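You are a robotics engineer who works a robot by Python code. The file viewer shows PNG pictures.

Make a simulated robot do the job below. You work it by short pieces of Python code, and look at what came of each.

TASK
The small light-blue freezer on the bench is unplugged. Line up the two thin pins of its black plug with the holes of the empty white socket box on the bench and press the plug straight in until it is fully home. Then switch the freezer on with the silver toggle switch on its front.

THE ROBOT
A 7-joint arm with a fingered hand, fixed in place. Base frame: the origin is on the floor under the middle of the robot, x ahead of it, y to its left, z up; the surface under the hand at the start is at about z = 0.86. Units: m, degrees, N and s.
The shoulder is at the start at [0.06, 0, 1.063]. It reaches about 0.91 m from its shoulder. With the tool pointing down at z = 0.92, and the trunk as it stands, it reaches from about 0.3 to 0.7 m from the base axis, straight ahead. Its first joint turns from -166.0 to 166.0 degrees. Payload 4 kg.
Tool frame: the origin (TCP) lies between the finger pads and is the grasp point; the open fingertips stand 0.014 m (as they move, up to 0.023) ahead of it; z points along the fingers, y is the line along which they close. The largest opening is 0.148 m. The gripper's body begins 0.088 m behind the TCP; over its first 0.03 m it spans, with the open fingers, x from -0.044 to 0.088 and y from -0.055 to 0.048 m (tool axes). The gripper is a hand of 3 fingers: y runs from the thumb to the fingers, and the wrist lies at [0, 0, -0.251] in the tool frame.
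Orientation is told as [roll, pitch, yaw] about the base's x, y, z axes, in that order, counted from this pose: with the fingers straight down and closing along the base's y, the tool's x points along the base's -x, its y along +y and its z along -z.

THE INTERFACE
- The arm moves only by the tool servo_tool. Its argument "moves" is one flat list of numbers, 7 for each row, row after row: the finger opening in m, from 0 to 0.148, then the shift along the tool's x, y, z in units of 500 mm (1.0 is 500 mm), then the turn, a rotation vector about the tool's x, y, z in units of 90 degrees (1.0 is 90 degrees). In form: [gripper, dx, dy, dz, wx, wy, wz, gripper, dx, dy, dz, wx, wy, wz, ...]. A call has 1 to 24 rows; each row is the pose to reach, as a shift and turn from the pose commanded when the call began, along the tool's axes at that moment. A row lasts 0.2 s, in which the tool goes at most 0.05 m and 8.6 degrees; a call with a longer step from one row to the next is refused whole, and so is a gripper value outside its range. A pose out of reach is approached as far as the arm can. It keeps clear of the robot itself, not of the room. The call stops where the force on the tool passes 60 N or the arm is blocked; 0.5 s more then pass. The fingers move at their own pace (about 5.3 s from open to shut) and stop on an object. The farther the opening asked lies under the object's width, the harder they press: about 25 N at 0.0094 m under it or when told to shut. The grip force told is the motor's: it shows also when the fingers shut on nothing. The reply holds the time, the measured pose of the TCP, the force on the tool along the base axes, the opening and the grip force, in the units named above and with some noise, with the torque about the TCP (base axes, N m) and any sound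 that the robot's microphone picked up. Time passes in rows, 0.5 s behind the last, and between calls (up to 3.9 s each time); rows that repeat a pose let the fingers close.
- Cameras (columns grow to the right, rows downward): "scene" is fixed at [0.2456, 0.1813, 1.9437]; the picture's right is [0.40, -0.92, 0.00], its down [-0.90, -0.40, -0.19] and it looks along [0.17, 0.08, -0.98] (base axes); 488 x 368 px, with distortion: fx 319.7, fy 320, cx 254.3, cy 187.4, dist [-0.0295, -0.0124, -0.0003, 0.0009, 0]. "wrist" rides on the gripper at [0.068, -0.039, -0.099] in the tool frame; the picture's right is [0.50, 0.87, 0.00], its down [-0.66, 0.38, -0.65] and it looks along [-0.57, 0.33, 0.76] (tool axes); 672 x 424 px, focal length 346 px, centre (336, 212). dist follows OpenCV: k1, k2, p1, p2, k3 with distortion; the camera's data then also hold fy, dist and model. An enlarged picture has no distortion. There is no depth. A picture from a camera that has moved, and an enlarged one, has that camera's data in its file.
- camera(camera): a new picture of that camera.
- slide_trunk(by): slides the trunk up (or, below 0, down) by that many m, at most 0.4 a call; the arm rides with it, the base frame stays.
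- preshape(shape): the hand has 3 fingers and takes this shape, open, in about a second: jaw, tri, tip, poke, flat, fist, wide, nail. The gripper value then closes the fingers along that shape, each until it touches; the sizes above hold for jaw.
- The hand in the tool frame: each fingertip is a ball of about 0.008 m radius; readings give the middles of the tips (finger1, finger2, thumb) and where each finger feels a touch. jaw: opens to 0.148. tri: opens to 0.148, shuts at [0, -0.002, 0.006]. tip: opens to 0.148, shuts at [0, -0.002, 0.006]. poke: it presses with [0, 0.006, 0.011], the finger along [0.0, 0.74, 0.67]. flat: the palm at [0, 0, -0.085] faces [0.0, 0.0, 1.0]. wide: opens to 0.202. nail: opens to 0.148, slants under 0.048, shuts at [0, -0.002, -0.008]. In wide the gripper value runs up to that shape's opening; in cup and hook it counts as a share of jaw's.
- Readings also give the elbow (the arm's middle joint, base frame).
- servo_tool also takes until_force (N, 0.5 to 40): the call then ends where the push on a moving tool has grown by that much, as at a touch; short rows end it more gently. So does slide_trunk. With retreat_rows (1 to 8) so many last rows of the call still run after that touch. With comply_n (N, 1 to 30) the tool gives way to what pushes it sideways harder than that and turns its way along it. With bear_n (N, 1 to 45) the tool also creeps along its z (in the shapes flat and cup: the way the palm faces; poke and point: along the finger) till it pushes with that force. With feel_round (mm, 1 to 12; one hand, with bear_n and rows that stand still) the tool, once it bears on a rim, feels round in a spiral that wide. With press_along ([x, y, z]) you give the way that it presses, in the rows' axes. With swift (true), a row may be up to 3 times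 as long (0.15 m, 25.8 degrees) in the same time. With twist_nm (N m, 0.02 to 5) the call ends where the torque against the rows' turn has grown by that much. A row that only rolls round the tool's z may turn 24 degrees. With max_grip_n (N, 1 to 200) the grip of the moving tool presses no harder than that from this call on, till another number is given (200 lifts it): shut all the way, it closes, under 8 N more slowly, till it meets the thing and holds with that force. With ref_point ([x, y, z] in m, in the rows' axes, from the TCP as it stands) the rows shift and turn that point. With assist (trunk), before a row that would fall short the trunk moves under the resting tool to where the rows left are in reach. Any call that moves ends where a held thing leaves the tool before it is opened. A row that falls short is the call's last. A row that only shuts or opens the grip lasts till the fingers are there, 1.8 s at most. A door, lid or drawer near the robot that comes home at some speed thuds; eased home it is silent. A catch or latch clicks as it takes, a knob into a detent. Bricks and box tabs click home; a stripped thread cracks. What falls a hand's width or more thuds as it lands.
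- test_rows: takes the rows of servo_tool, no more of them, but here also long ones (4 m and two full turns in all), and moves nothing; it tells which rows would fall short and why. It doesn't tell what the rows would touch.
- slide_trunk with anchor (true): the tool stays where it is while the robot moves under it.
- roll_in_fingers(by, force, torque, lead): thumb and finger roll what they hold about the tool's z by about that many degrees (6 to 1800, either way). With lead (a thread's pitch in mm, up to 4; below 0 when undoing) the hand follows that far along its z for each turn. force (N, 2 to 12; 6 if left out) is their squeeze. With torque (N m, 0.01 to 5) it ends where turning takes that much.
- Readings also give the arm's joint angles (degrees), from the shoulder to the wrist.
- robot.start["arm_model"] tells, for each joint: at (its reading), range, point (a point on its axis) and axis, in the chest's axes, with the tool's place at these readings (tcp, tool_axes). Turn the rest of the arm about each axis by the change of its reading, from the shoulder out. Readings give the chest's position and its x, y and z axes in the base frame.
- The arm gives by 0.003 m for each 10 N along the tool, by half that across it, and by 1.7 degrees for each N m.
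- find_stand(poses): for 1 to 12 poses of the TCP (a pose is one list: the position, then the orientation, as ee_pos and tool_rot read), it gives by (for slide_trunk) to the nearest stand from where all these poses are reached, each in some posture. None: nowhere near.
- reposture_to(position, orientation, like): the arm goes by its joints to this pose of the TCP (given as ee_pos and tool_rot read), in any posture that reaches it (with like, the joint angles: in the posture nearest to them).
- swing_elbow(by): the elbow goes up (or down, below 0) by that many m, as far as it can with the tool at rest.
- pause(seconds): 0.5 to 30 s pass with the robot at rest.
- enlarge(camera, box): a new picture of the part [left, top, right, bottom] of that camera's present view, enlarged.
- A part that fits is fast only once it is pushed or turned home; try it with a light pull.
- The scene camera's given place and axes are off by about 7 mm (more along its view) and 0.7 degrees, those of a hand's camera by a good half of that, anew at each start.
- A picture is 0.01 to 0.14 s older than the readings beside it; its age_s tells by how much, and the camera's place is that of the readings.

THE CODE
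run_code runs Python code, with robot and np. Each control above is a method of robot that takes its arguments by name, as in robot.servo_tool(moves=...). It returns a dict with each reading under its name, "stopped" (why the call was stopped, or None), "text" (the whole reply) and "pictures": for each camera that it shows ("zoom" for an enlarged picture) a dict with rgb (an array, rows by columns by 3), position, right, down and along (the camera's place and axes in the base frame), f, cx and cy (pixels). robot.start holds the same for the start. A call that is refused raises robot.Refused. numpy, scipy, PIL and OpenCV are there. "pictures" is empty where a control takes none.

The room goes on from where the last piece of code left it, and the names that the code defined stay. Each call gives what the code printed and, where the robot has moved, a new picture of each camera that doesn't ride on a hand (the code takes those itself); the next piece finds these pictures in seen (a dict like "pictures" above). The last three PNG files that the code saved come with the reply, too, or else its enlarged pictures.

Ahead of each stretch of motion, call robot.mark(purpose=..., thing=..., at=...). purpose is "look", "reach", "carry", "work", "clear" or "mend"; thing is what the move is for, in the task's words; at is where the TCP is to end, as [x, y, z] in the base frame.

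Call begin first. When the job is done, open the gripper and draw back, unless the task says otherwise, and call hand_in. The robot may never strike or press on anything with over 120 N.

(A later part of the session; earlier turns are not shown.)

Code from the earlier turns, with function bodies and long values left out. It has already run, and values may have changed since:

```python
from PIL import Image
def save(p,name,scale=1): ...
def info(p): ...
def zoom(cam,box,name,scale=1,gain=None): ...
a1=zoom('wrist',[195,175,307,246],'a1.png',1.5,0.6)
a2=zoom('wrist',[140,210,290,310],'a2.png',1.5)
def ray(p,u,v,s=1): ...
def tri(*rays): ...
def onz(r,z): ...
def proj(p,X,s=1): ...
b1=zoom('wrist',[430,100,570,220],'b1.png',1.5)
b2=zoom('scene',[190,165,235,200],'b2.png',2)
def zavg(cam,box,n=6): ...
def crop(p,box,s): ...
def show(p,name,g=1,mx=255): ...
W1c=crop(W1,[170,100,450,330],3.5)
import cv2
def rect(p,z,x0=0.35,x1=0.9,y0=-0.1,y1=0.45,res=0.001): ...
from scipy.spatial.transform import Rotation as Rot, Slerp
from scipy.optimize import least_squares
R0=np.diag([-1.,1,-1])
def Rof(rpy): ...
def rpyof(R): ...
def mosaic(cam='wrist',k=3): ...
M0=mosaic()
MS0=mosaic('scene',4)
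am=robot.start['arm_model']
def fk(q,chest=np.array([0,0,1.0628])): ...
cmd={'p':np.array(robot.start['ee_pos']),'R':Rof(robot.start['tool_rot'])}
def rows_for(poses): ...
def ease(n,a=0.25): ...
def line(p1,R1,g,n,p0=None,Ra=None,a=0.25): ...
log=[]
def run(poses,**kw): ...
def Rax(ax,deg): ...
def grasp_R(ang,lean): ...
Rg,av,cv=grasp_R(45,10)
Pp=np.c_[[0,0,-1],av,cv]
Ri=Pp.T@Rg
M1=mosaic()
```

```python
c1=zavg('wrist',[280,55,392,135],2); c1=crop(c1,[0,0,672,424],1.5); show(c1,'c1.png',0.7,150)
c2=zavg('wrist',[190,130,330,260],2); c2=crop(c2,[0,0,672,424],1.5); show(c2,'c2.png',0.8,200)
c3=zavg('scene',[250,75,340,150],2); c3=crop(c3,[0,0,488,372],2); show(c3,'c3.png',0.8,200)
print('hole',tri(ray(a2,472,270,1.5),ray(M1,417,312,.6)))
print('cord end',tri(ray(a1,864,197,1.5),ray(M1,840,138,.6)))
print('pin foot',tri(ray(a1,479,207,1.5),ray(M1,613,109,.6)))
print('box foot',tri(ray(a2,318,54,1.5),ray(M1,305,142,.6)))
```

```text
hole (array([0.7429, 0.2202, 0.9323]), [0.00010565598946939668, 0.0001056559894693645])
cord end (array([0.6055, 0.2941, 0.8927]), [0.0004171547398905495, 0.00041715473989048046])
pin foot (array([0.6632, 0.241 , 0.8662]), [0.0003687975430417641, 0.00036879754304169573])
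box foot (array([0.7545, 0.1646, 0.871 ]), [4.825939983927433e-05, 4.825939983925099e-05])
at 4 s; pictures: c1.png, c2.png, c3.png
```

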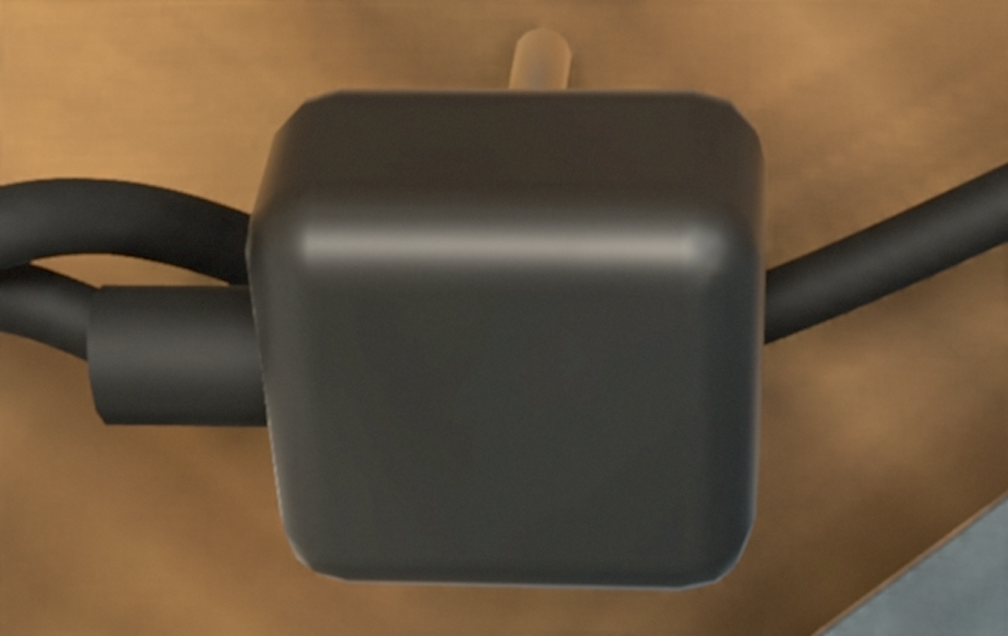

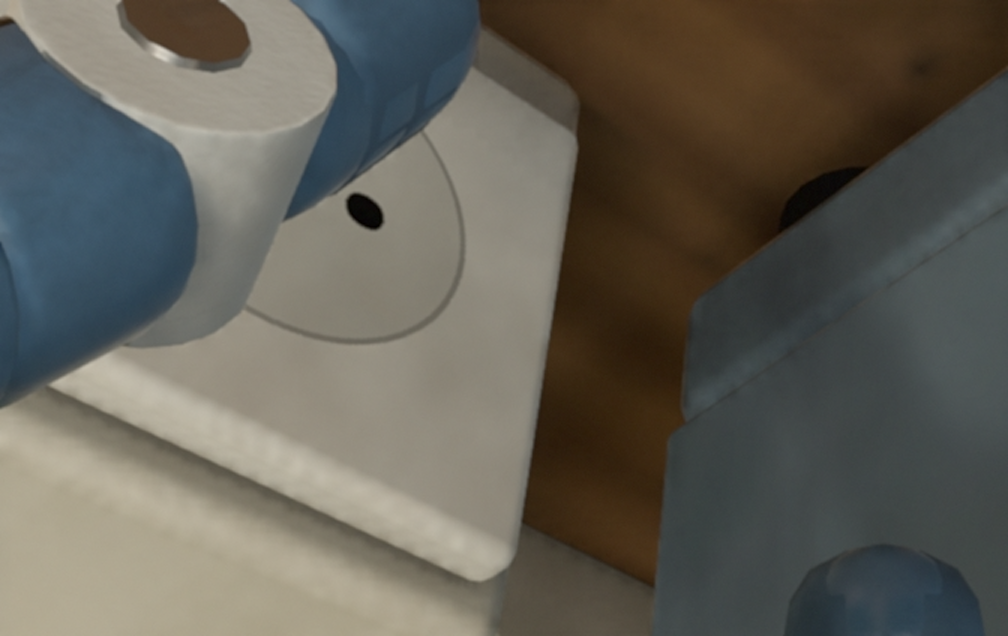

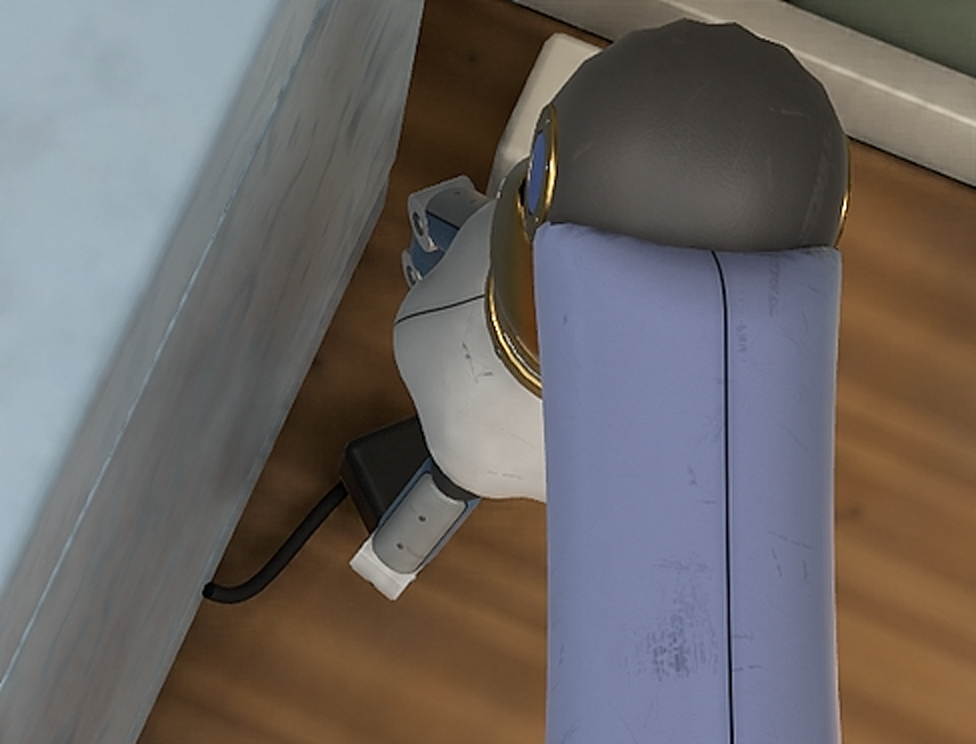

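```python
from PIL import ImageDraw
r1_=log[0]
for rr,M in((robot.start,M0),(r1_,M1)):
    R=Rof(rr['tool_rot']);print(R.T@(M['position']-rr['ee_pos']),R.T@M['right'],R.T@M['down'],R.T@M['along'])
print(robot.camera(camera='wrist')['text'])
el=np.arctan2(0.6543,0.7563)
e1=np.array([-np.cos(np.pi/6),0.5,0]);e2=np.array([0.5,np.cos(np.pi/6),0]);e3=np.array([0,0,1.])
Cn=np.c_[e2,np.cos(el)*e1-np.sin(el)*e3,np.sin(el)*e1+np.cos(el)*e3];cn=-0.0788*e1-0.0993*e3
print(Cn,cn)
def toolcam(p,d=np.zeros(6)):
    q=dict(p);C=Rot.from_rotvec(d[3:]).as_matrix()@Cn
    q['position']=cn+d[:3];q['right'],q['down'],q['along']=C.T;return q
def toolpose(p):
    C=np.c_[p['right'],p['down'],p['along']];U,_,V=np.linalg.svd(C);C=U@V
    R=C@Cn.T;return np.array(p['position'])-R@cn,R
def truecam(p,d):
    t,R=toolpose(p);q=toolcam(p,d)
    q['position']=t+R@q['position']
    for k in('right','down','along'):q[k]=R@q[k]
    return q
for M in(M0,M1): t,R=toolpose(M);print(t,rpyof(R))
def sph(p,X,rad):
    d=np.array(X)-p['position'];L=np.linalg.norm(d);d=d/L
    u=np.cross(d,[0.3,0.2,1]);u/=np.linalg.norm(u);v=np.cross(d,u);th=np.linspace(0,2*np.pi,60)
    s=rad/L;return proj(p,p['position']+np.sqrt(1-s*s)*d+s*(np.outer(np.cos(th),u)+np.outer(np.sin(th),v)))
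def overlay(p,curves,name,g=0.8,mx=200,pts=[]):
    im=Image.fromarray((255*np.clip(np.array(p['rgb'],float)/mx,0,1)**g).astype(np.uint8));D=ImageDraw.Draw(im)
    for c in curves: D.line([tuple(x) for x in c],fill=(255,255,0),width=1)
    for x in pts: D.ellipse([x[0]-2,x[1]-2,x[0]+2,x[1]+2],outline=(255,0,0))
    im.save(name)
T1=toolcam(crop(M1,[450,250,1650,1000],1))
overlay(T1,[sph(T1,x,0.008) for x in r1_['fingertips']],'v.png')
def onplane(r,n,d):
    o,v=r;n=np.array(n,float);return o+v*(d-n@o)/(n@v)
f1=np.array([np.cos(np.pi/6),.5,0]);n1=np.array([.5,-np.cos(np.pi/6),0]);ft=np.array([0,-1.,0]);nt=np.array([1.,0,0])
for M,uv,s,n,f,h in[(M1,(1105,322),.6,n1,f1,.0095),(M1,(97,320),.6,nt,ft,.0095),(M1,(909,210),.6,n1,f1,.0085),(M1,(351,243),.6,nt,ft,.0085),(M1,(1002,345),.6,n1,f1,.009),(M0,(2010,530),1,n1,f1,.0095),(M0,(1866,229),1,n1,f1,.0085),(M0,(168,226),1,nt,ft,.0085)]:
    X=onplane(ray(toolcam(M),*uv,s),n,h);print(uv,round(X@f,4),round(X[2],4))
```

```text
[ 0.0694 -0.039  -0.0997] [0.4998 0.8661 0.0011] [-0.6547  0.3786 -0.6542] [-0.5671  0.3263  0.7563]
[ 0.0693 -0.0386 -0.0993] [0.4997 0.8663 0.0019] [-0.6543  0.3788 -0.6545] [-0.5676  0.3258  0.756 ]
taken
[[ 0.5    -0.6549 -0.5666]
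 [ 0.866   0.3781  0.3271]
 [ 0.     -0.6543  0.7563]] [ 0.0682 -0.0394 -0.0993]
[0.3552 0.2293 1.2082] [-0.0552 -0.029  -0.0127]
[0.65   0.2228 1.0097] [ 5.0203 -8.4658 14.771 ]
(1105, 322) 0.0657 -0.0462
(97, 320) 0.0663 -0.0463
(909, 210) 0.0584 -0.0106
(351, 243) 0.0499 -0.0131
(1002, 345) 0.0567 -0.0438
(2010, 530) 0.0722 -0.0501
(1866, 229) 0.0838 -0.0156
(168, 226) 0.0833 -0.0142
at 4 s; pictures: v.png
```

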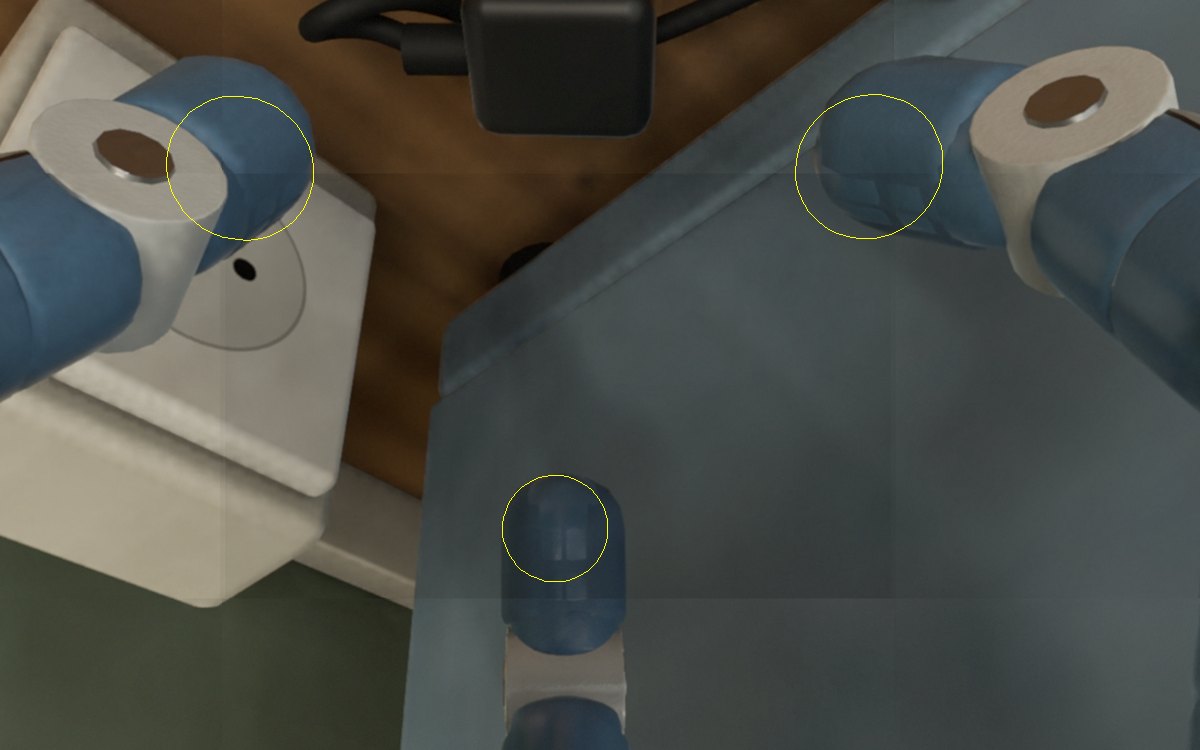

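```python
from scipy.ndimage import map_coordinates, gaussian_filter
def snap(p,pts,nrm,w=6,sig=1.0):
    im=gaussian_filter(np.sqrt(np.array(p['rgb'],float).clip(0)),(sig,sig,0));out=[];st=[]
    for x,n in zip(np.array(pts,float),np.array(nrm,float)):
        n=n/np.linalg.norm(n);s=np.arange(-w,w+.01,.25);t=np.array([-n[1],n[0]])
        pr=0
        for o in(-2,-1,0,1,2):
            P=x+o*t+np.outer(s,n);pr=pr+np.stack([map_coordinates(im[...,c],[P[:,1],P[:,0]],order=1,mode='nearest') for c in range(3)],1)/5
        g=np.linalg.norm(np.gradient(pr,axis=0),axis=1);g=gaussian_filter(g,2);i=g.argmax();out.append(x+s[i]*n);st.append(g[i])
    return np.array(out),np.array(st)
off=np.array([450,250])
sil=[(M1,r1_['fingertips'][2],np.array([(220,56),(242,60),(260,66),(285,85),(303,108),(313,140),(312,165)])+off,(680,385)),
(M1,r1_['fingertips'][0],np.array([(905,56),(885,58),(850,78),(830,100),(820,130),(822,170),(835,198),(860,218)])+off,(1355,390)),
(M1,r1_['fingertips'][1],np.array([(565,473),(535,480),(512,500),(502,528),(597,483),(617,503),(624,530)])+off,(1013,783)),
(M0,robot.start['fingertips'][2],[(205,93),(245,97),(290,113),(320,133),(345,160),(361,190),(365,215)],(230,210)),
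(M0,robot.start['fingertips'][0],[(1830,95),(1790,98),(1745,114),(1715,135),(1690,162),(1673,190),(1668,215)],(1800,210)),
(M0,robot.start['fingertips'][1],[(1014,889),(990,896),(970,914),(962,935),(1040,897),(1060,915),(1067,937)],(1014,940))]
sil=[(M,np.array(X),snap(M,P,np.array(P)-c,5)[0]) for M,X,P,c in sil]
def res_tip(d,rho):
    out=[]
    for M,X,P in sil:
        q=toolcam(M,d)
        for uv in P:
            o,v=ray(q,*uv);out.append((np.linalg.norm(np.cross(X-o,v))-rho)/0.0007)
    return out
def f(x): return np.r_[res_tip(x[:6],x[6]),x[:3]/0.003,x[3:6]/np.radians(0.3)]
s=least_squares(f,np.r_[np.zeros(6),.009],x_scale=1e-3);print(s.x[:3],np.degrees(s.x[3:6]),s.x[6]);print(np.round(s.fun*.7,1));print(np.sqrt(np.diag(np.linalg.inv(s.jac.T@s.jac))))
dc=s.x[:6];rho=s.x[6]
T1=toolcam(crop(M1,[450,250,1650,1000],1),dc);overlay(T1,[sph(T1,x,rho) for x in r1_['fingertips']],'v.png')
T0=toolcam(crop(M0,[0,0,2016,1100],.6),dc);overlay(T0,[sph(T0,x,rho) for x in robot.start['fingertips']],'v0.png')
tc=lambda p:truecam(p,dc)
print('hole',tri(ray(tc(a2),472,270,1.5),ray(tc(c2),365,211)))
print('cord end',tri(ray(tc(a1),864,197,1.5),ray(tc(M1),840,138,.6)))
print('pin foot',tri(ray(tc(a1),479,207,1.5),ray(tc(c1),543,47)))
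print('knot',tri(ray(tc(a1),660,474,1.5),ray(tc(c2),920,66)))
```

```text
[-0.0052  0.0018  0.0054] [-0.074   0.0273  0.0313] 0.008815391253739865
[ 0.5  0.4  0.5  0.4  0.2  0.1 -0.   0.1  0.1  0.1  0.1 -0.4 -0.3 -0.
 -0.1 -0.5 -0.4 -0.  -0.1 -0.2  0.2  0.2 -0.3 -0.5 -0.4 -0.4 -0.3 -0.1
  0.1  0.1 -0.   0.  -0.  -0.  -0.   0.1  0.1 -0.   0.5  0.4 -0.3  0.1
 -0.  -1.2  0.4  1.2 -0.2  0.1  0.1]
[0.0005 0.0006 0.0006 0.0044 0.0038 0.0024 0.0002]
hole (array([0.7442, 0.2222, 0.9306]), [0.000563507574208024, 0.0005635075742079795])
cord end (array([0.61  , 0.2965, 0.8892]), [0.0005154951075950777, 0.0005154951075949533])
pin foot (array([0.6673, 0.2438, 0.8628]), [0.0006812868384014971, 0.0006812868384013397])
knot (array([0.7157, 0.2987, 0.8602]), [0.000654561895751404, 0.0006545618957514222])
at 4 s; pictures: v.png, v0.png
```

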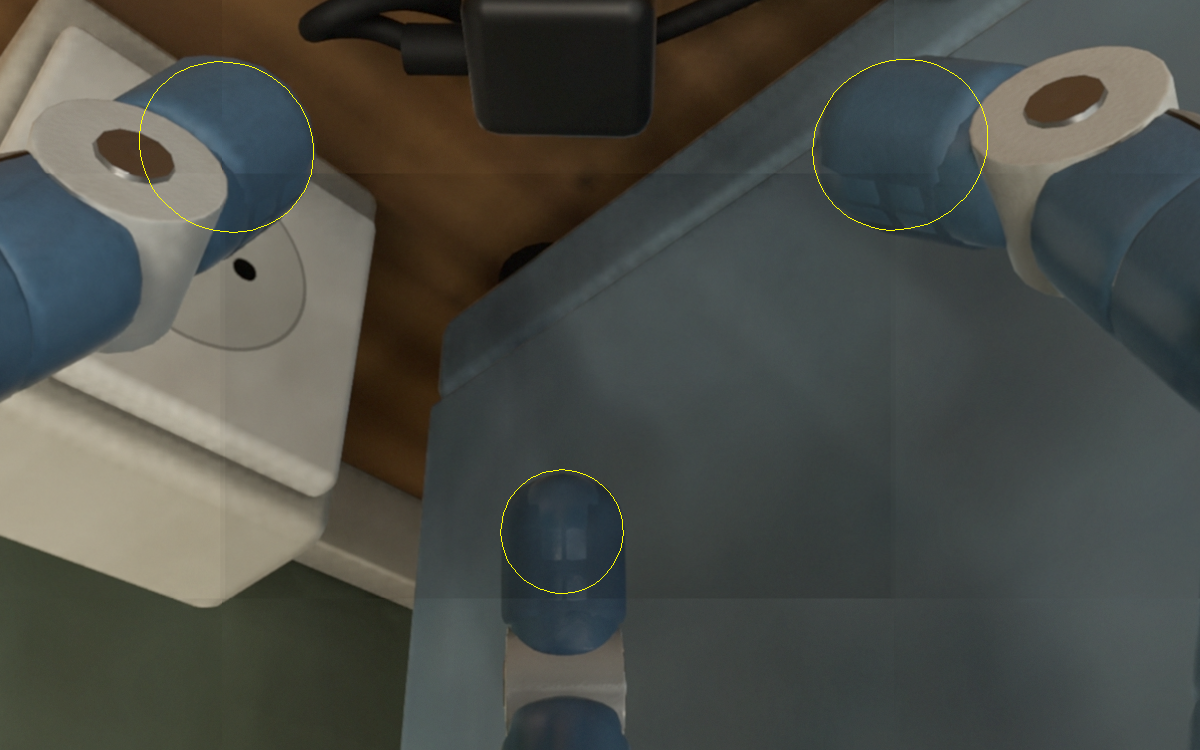

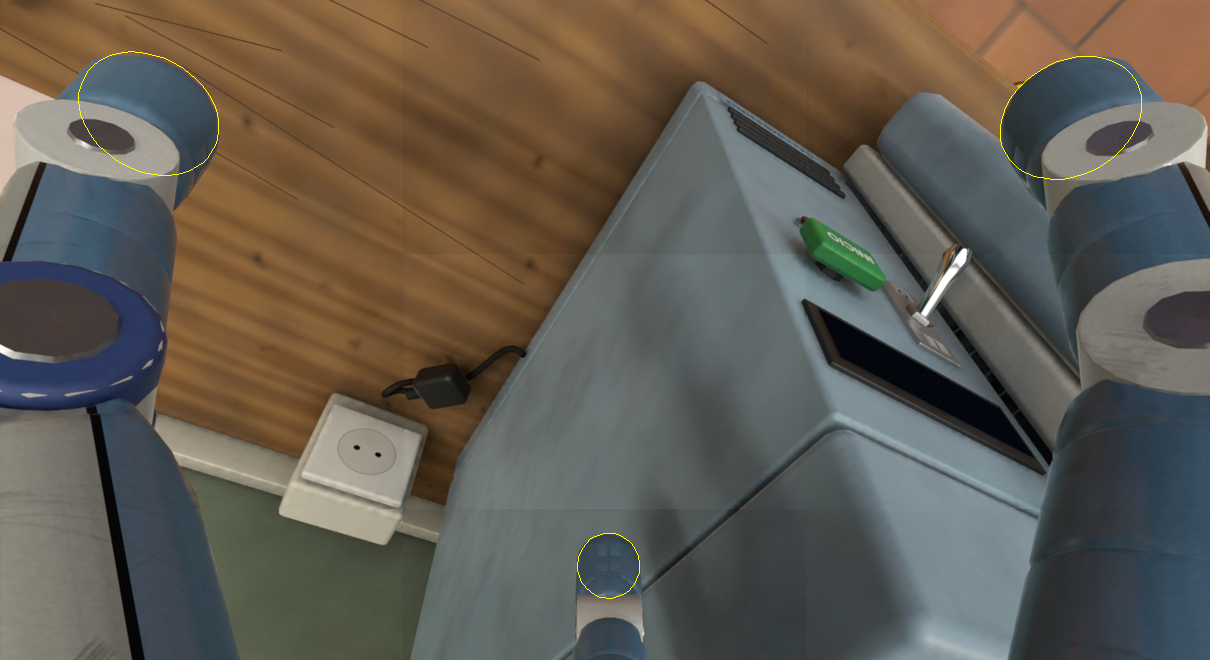

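```python
for a_,b_ in[((750,288),(697,300)),((742,352),(686,423)),((728,375),(668,437))]:
    print('freezer',tri(ray(tc(a2),*a_,1.5),ray(tc(c2),*b_)))
for M,uv,s_,n,f_,h in[(M1,(1105,322),.6,n1,f1,.0105),(M1,(97,320),.6,nt,ft,.0105),(M1,(909,210),.6,n1,f1,.009),(M1,(351,243),.6,nt,ft,.009),(M1,(1002,345),.6,n1,f1,.0095),(M1,(852,232),.6,n1,f1,.008),(M0,(2010,530),1,n1,f1,.0105),(M0,(1866,229),1,n1,f1,.009),(M0,(168,226),1,nt,ft,.009)]:
    X=onplane(ray(toolcam(M,dc),*uv,s_),n,h);print(uv,round(X@f_,4),round(X[2],4))
def raybox(o,v,c,R,h,rad):
    o=(o-c)@R;v=v@R;t0=-(o*v).sum(-1);lo=t0-.04;hi=t0+.04;hh=np.array(h)-rad
    def sd(t):
        q=np.abs(o+v*t[:,None])-hh;return np.linalg.norm(np.maximum(q,0),axis=1)+np.minimum(q.max(1),0)
    for i in range(60):
        m1=lo+(hi-lo)/3;m2=hi-(hi-lo)/3;k=sd(m1)<sd(m2);hi=np.where(k,m2,hi);lo=np.where(k,lo,m1)
    return sd((lo+hi)/2)-rad
def rays(p,P): 
    rs=[ray(p,*uv) for uv in P];return np.array([r[0] for r in rs]),np.array([r[1] for r in rs])
P1=np.array([(350,91),(430,91),(620,92),(690,93),(735,108),(758,145),(765,210),(763,400),(758,490),(748,545),(720,580),(670,589),(560,586),(450,583),(350,580),(305,563),(283,515),(272,455),(255,190),(275,135),(305,103)])
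P1=snap(c1,P1,P1-[510,340],5)[0]
P0=np.array([(260,265),(350,245),(420,230),(570,203),(620,215),(660,262),(710,330),(790,460),(800,520),(780,590),(755,650),(720,686),(600,708),(480,728),(360,745),(310,730),(260,670),(180,540),(130,450),(165,350),(205,290)])
P0=snap(W1c,P0,P0-[470,470],6,2)[0]
RS=[rays(tc(c1),P1),rays(tc(W1c),P0)]
def f(x):
    R=Rax([0,0,1],x[3]*1000)
    return np.r_[raybox(*RS[0],x[:3],R,x[4:7],x[7]),raybox(*RS[1],x[:3]+[0,x[8],0],R,x[4:7],x[7]),x[8]*.1]*1e3
s=least_squares(f,[.674,.25,.893,.045,.0165,.018,.012,.004,0],x_scale=1e-3,diff_step=None);print(s.x,np.round(s.fun,2))
plug=s.x.copy()
print(np.round(plug*1000,2))
```

```text
freezer (array([0.7693, 0.296 , 0.8828]), [0.0002024554049441068, 0.00020245540494411325])
freezer (array([0.7728, 0.299 , 0.9051]), [0.001777417567178805, 0.0017774175671788144])
freezer (array([0.7756, 0.2971, 0.9097]), [5.1688175754685433e-05, 5.1688175754640134e-05])
(1105, 322) 0.0597 -0.0457
(97, 320) 0.0616 -0.0465
(909, 210) 0.0533 -0.0124
(351, 243) 0.047 -0.0159
(1002, 345) 0.0517 -0.0429
(852, 232) 0.0458 -0.0099
(2010, 530) 0.0656 -0.0492
(1866, 229) 0.0767 -0.017
(168, 226) 0.0773 -0.0169
[ 0.6776  0.2508  0.8898  0.0459  0.0185  0.02    0.0113  0.0068 -0.0023] [ 0.23  0.05 -0.13 -0.21  0.09  0.17 -0.63  0.01  0.21  0.2   0.66  0.4
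  0.12 -0.2  -0.39 -0.09 -0.24  0.33  0.26  0.1   0.21  0.34  0.1  -0.26
 -0.13 -0.17 -0.39 -0.04  0.41  0.32 -0.32 -0.32  0.36  0.14 -0.2  -0.4
 -0.43 -0.17  0.01  0.71 -0.55 -0.18 -0.23]
[677.56 250.84 889.81  45.89  18.48  19.96  11.35   6.76  -2.32]
at 4 s; pictures: none, as the robot has not moved
```

```python
from scipy.spatial import ConvexHull
import itertools
def boxsil(p,c,R,h,rad):
    P=np.vstack([sph(p,c+R@((np.array(h)-rad)*sg),rad) for sg in itertools.product([-1,1],repeat=3)])
    v=ConvexHull(P).vertices;return P[np.r_[v,v[0]]]
x=plug;R=Rax([0,0,1],x[3]*1000)
overlay(c1,[boxsil(tc(c1),x[:3],R,x[4:7],x[7])],'v.png',.7,150,P1)
overlay(W1c,[boxsil(tc(W1c),x[:3]+[0,x[8],0],R,x[4:7],x[7])],'v0.png',.7,150,P0)
```

```text
at 4 s; pictures: v.png, v0.png
```

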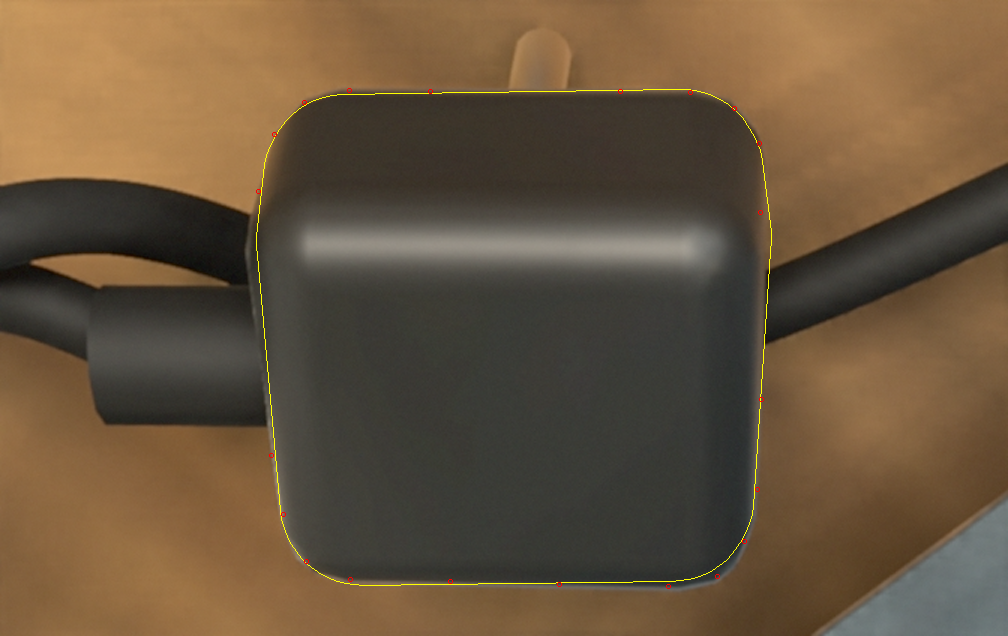

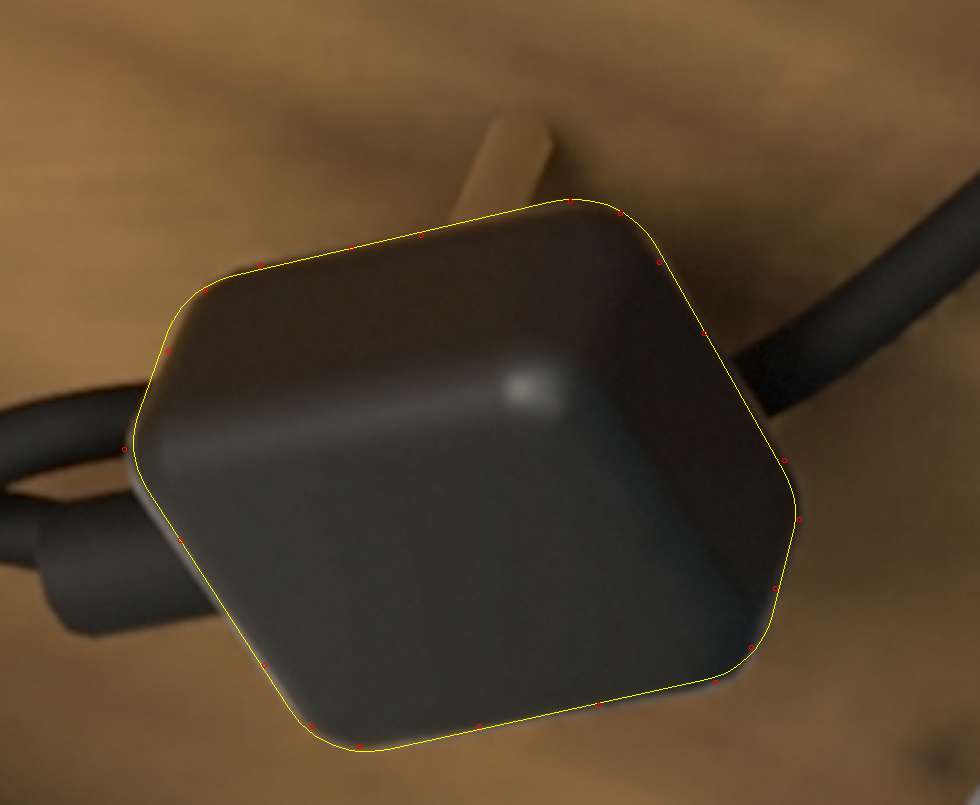

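```python
Q1=np.array([(514,55),(511,80),(571,55),(569,80)]);Q1=snap(c1,Q1,[(-1,0),(-1,0),(1,0),(1,0)],4,1.5)[0]
Q0=np.array([(485,140),(458,205),(550,160),(532,195)]);Q0=snap(W1c,Q0,[(-1,-.4),(-1,-.4),(1,.4),(1,.4)],5,2)[0]
PP=[((a2,472,270,1.5),(c2,365,211,1)),((a1,864,197,1.5),(M1,840,138,.6)),((a1,660,474,1.5),(c2,920,66,1))]
def rayline(o,v,X,dv):
    n=np.cross(v,dv);return np.abs(((X-o)*n).sum(-1))/np.linalg.norm(n,axis=-1)
def plugR(x): return Rot.from_euler('ZYX',np.array(x)*1000,degrees=True).as_matrix()
def f(x):
    R=plugR(x[3:6]);d=x[10:16]
    out=[raybox(*rays(truecam(c1,d),P1),x[:3],R,x[6:9],x[9])/.0002,raybox(*rays(truecam(W1c,d),P0),x[:3],R,x[6:9],x[9])/.0003]
    pin=x[:3]+R@[-.0095,0,0]
    out+=[(rayline(*rays(truecam(c1,d),Q1),pin,R[:,2])-x[17])/.0002,(rayline(*rays(truecam(W1c,d),Q0),pin,R[:,2])-x[17])/.0003]
    for A,B in PP:
        o1,v1=ray(truecam(A[0],d),*A[1:]);o2,v2=ray(truecam(B[0],d),*B[1:]);n=np.cross(v1,v2);out.append([(o1-o2)@n/np.linalg.norm(n)/.0004])
    out+=[res_tip(d,x[16]),d[:3]/.004,d[3:]/np.radians(.3)]
    return np.concatenate(out)
s=least_squares(f,np.r_[.676,.25,.892,.045,0,0,.018,.02,.012,.005,dc,.0088,.002],x_scale=1e-3);print(np.round(s.x*1000,2),np.round(s.fun,1));print(np.round(1000*np.sqrt(np.diag(np.linalg.inv(s.jac.T@s.jac))),2))
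x=plug=s.x.copy();R=plugR(x[3:6]);dc=x[10:16]
overlay(c1,[boxsil(tc(c1),x[:3],R,x[6:9],x[9]),proj(tc(c1),[x[:3]+R@[-.0095,0,-x[8]],x[:3]+R@[-.0095,0,-x[8]-.019]])],'v.png',.7,150,P1)
overlay(W1c,[boxsil(tc(W1c),x[:3],R,x[6:9],x[9]),proj(tc(W1c),[x[:3]+R@[-.0095,0,-x[8]],x[:3]+R@[-.0095,0,-x[8]-.019]])],'v0.png',.7,150,P0)
```

```text
[676.84 250.65 891.34  48.7   -0.36   6.36  17.7   19.73  11.67   5.92
  -5.27   1.11   5.76  -6.34  -0.72  -1.89   8.85   2.4 ] [ 0.5 -0.1 -0.3 -0.7 -0.4  0.3 -0.8  0.5  1.  -0.8  0.5  0.3  0.2 -0.1
 -0.2 -0.2 -0.9  0.8 -0.3  0.3 -0.1  0.4  0.2 -0.5  0.7  0.5 -0.1  0.1
 -0.3 -0.1 -0.  -0.2  0.1 -0.1 -0.1 -0.  -0.1  0.3 -0.8  1.1 -0.2 -0.3
  0.1 -0.1 -0.4 -0.1  0.3  0.1  0.1  0.2  0.1  1.3  0.3  0.8  0.6  0.7
  0.5  0.3  0.  -0.1  0.3  0.2  0.2  0.3 -0.4 -0.3 -0.1 -0.2 -0.8 -0.7
 -0.2 -0.2 -0.3  0.2  0.2 -0.6 -0.8 -0.6 -0.5 -0.2 -0.   0.3  0.3  0.2
  0.2  0.2  0.2  0.1  0.2 -0.1 -0.4  0.4  0.4 -0.5  0.2  0.1 -1.3  0.3
  1.4 -1.2 -0.1 -0.4]
[0.4  0.61 1.08 0.41 0.63 0.41 0.2  0.14 0.21 0.34 0.28 0.29 0.56 2.37
 1.06 1.47 0.2  0.08]
at 4 s; pictures: v.png, v0.png
```

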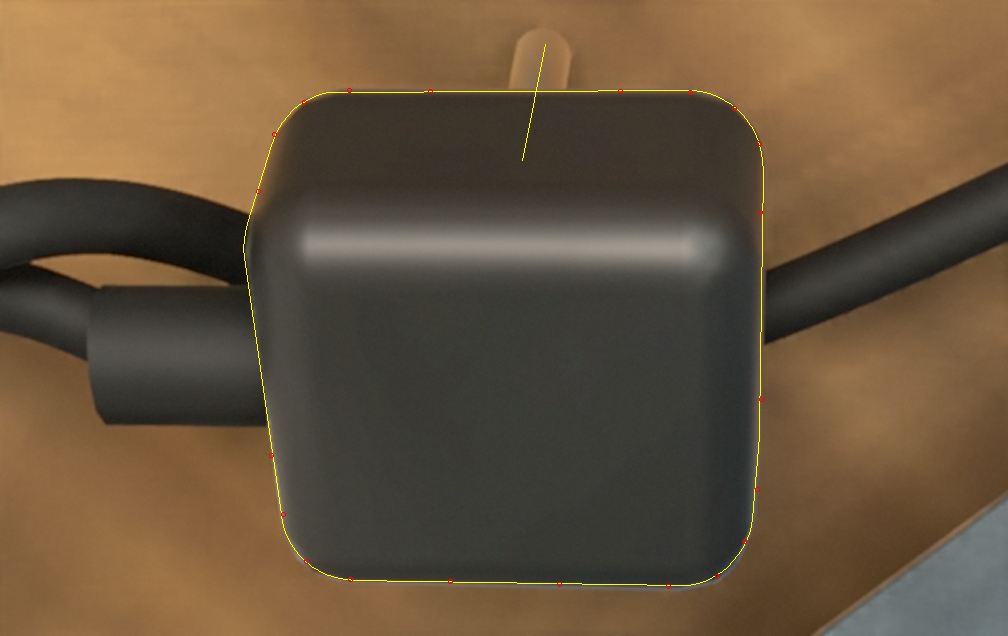

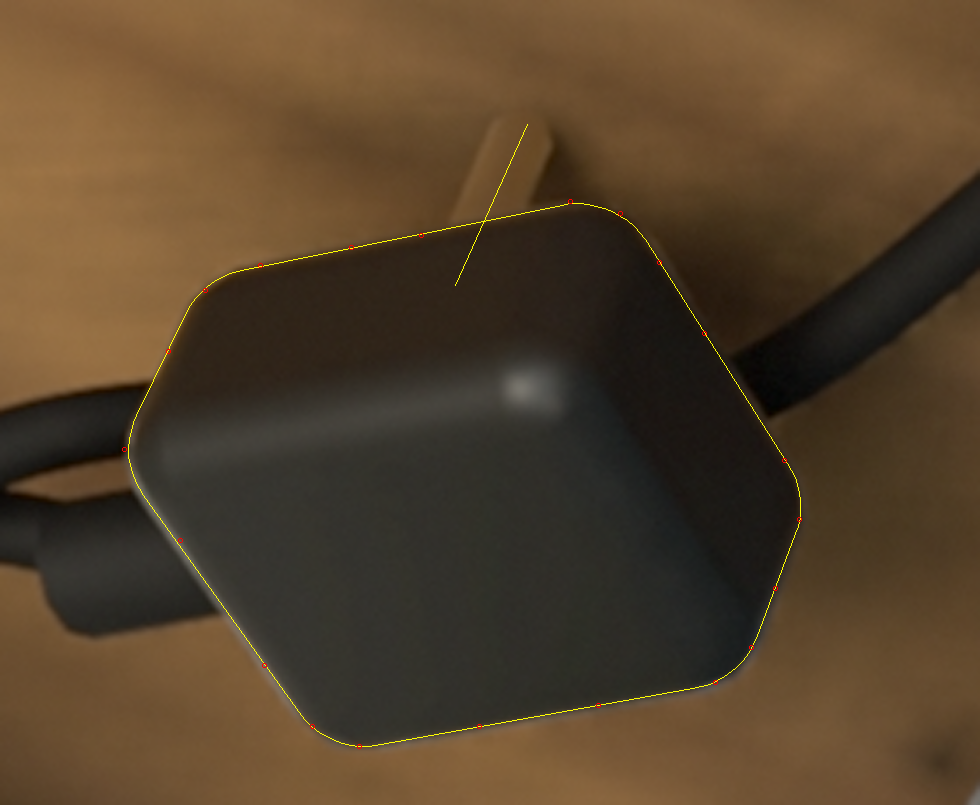

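```python
Rp=plugR(plug[3:6]);cp=plug[:3]
# plug frame: x = a (pin line), y = -c, z = back
def tool_in_plug(lean):
    Rt=Rax([0,-1,0],lean)@Rax([0,0,1],-30)@R0
    rr=0.031;mid=Rt@(-0.5*rr*e1+[0,0,.006]);f2=Rt@(rr*e1+[0,0,.006])
    t=np.array([0.026-f2[0],0,0.0-mid[2]]);return t,Rt
tt,Rt=tool_in_plug(7);pg=cp+Rp@tt;Rg=Rp@Rt;print(tt,pg,rpyof(Rg),Rg[:,2])
for d_ in(f1,e1,ft): print(Rp.T@(pg+Rg@(.031*d_+[0,0,.006])-cp),'knuckles',pg+Rg@(.059*d_+[0,0,-.046]),pg+Rg@(.050*d_+[0,0,-.012]))
print(robot.test_rows(moves=rows_for([(pg,Rg,.058)]))['text'], np.linalg.norm(pg-.251*Rg[:,2]-[.06,0,1.063]))
def meas(): return toolpose(robot.camera(camera='wrist')['pictures']['wrist'])
def corr(p,R):
    t,Rm=meas();return np.array(p)+cmd['p']-t,cmd['R']@Rm.T@R
robot.mark(purpose='reach',thing='black plug',at=pg.round(3).tolist())
r2_=run(line(*corr(pg-0.032*Rg[:,2],Rg),0.058,6))
M2=mosaic();print(toolpose(M2)[0],rpyof(toolpose(M2)[1]))
V=tc(crop(M2,[0,0,2016,1272],.6));x=plug
overlay(V,[boxsil(V,cp,Rp,x[6:9],x[9])],'v.png')
```

```text
[-0.0055  0.      0.0078] [0.6738 0.2459 0.8991] [ 9.2024 -3.146  18.0743] [ 0.0019  0.1688 -0.9856]
[-0.0202  0.0268 -0.    ] knuckles [0.616  0.2499 0.9463] [0.6248 0.2539 0.9125]
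[0.026  0.     0.0057] knuckles [0.713  0.2816 0.952 ] [0.707  0.2807 0.9173]
[-0.0202 -0.0268 -0.    ] knuckles [0.6923 0.1829 0.935 ] [0.6895 0.1971 0.9029]
every row is in reach
fingertips at the last pose, as now bent (base frame): [[0.634, 0.254, 0.895], [0.7, 0.276, 0.898], [0.686, 0.208, 0.887]] 0.6516184400255465
time_s: 5.3
ee_pos: [0.6736, 0.2399, 0.9302]
tool_rot: [9.2, -3.6, 17.7]
force: [0.0, 0.3, 0.2]
moment: [-0.02, -0.02, 0.02]
gripper_width: 0.0575
gripper_force: 0.0
shape: jaw
fingertips: [[0.0316, 0.0179, 0.0053], [-0.0309, 0.018, 0.0065], [-0.0002, -0.0371, 0.0061]]
joint angles: [-15.3, 63.8, 8.7, 33.3, 1.4, 79.6, -89.3]
elbow: [0.3638, 0.0895, 1.1826]
joints allow a turn about the tool's z of: [270.0, -90.0]
trunk travel left (down, up): [-0.498, 0.092]
chest position: [0.0013, -0.0005, 1.0628]
chest axes: [[1.0, 0.0, -0.0002], [0.0, 1.0, -0.0001], [0.0002, 0.0001, 1.0]]
stopped: None  cmd [0.6737 0.2397 0.9309] [ 9.2097 -3.33   17.9243]
pose sd [0. 0. 0.] [0. 0. 0.]
[0.6724 0.2388 0.9302] [ 9.2461 -3.4203 17.8104]
at 5 s; pictures: scene, v.png
```

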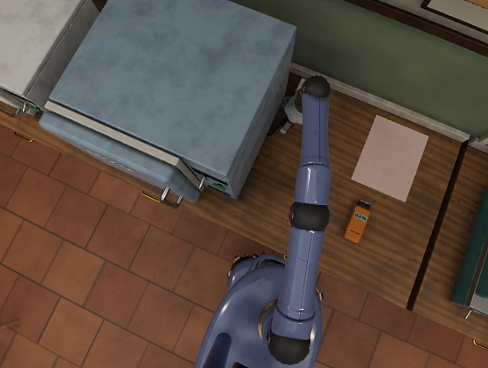

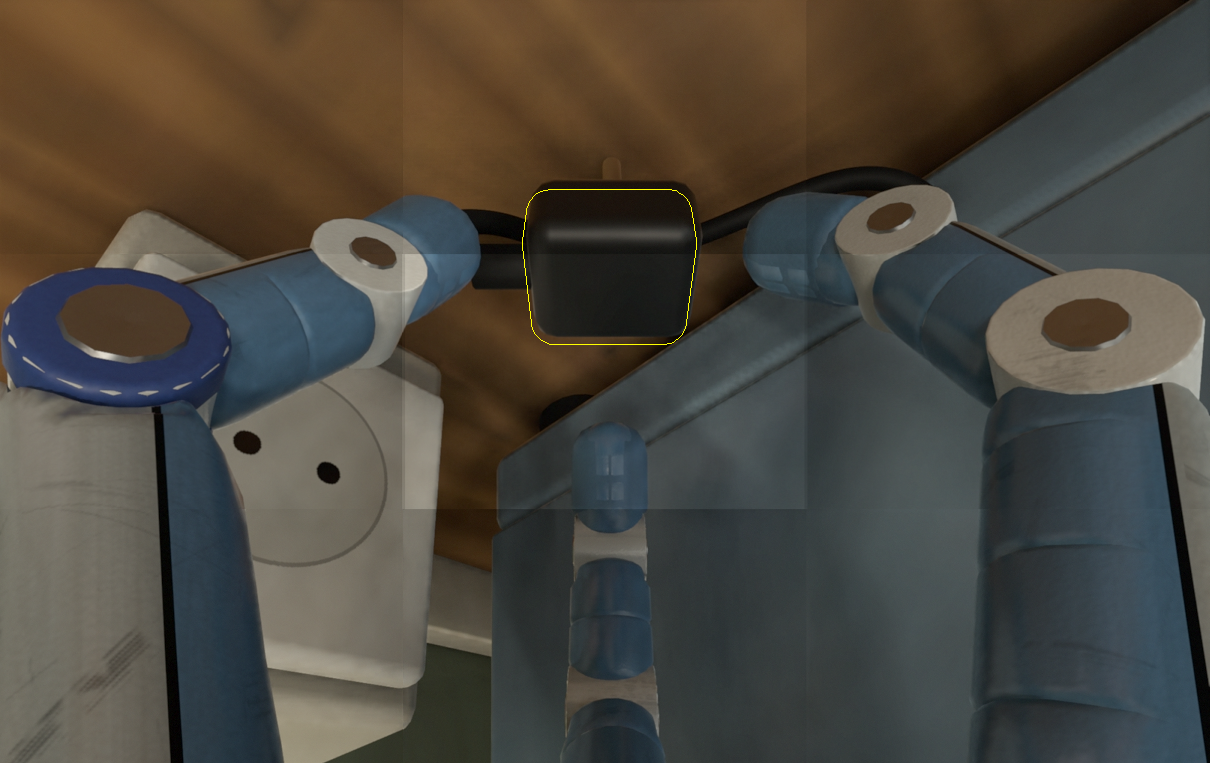

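```python
d1=crop(zavg('wrist',[250,80,430,195],2),[0,0,672,424],1.5); show(d1,'d1.png',0.7,150)
d2=crop(zavg('wrist',[90,200,270,325],2),[0,0,672,424],1.5); show(d2,'d2.png',0.8,200)
show(crop(M2,[0,300,1100,1272],1),'v.png',.8,200)
for rr,M in((robot.start,M0),(r1_,M1),(r2_,M2)):
    t,R,_=fk(rr['joint angles']);print(t,rpyof(R),'|',toolpose(M)[0],rpyof(toolpose(M)[1]),'|',rr['ee_pos'],rr['tool_rot'])
```

```text
[0.3563 0.2285 1.2079] [ 0.0297 -0.0318 -0.0432] | [0.3552 0.2293 1.2082] [-0.0552 -0.029  -0.0127] | [0.3563, 0.229, 1.2078] [0.0, 0.0, 0.0]
[0.6505 0.2227 1.0092] [ 4.9787 -8.4624 14.7626] | [0.65   0.2228 1.0097] [ 5.0203 -8.4658 14.771 ] | [0.6511, 0.2225, 1.0098] [5.1, -8.4, 14.8]
[0.6743 0.239  0.9301] [ 9.2524 -3.3964 17.7369] | [0.6724 0.2388 0.9302] [ 9.2461 -3.4203 17.8104] | [0.6736, 0.2399, 0.9302] [9.2, -3.6, 17.7]
at 5 s; pictures: d1.png, d2.png, v.png
```

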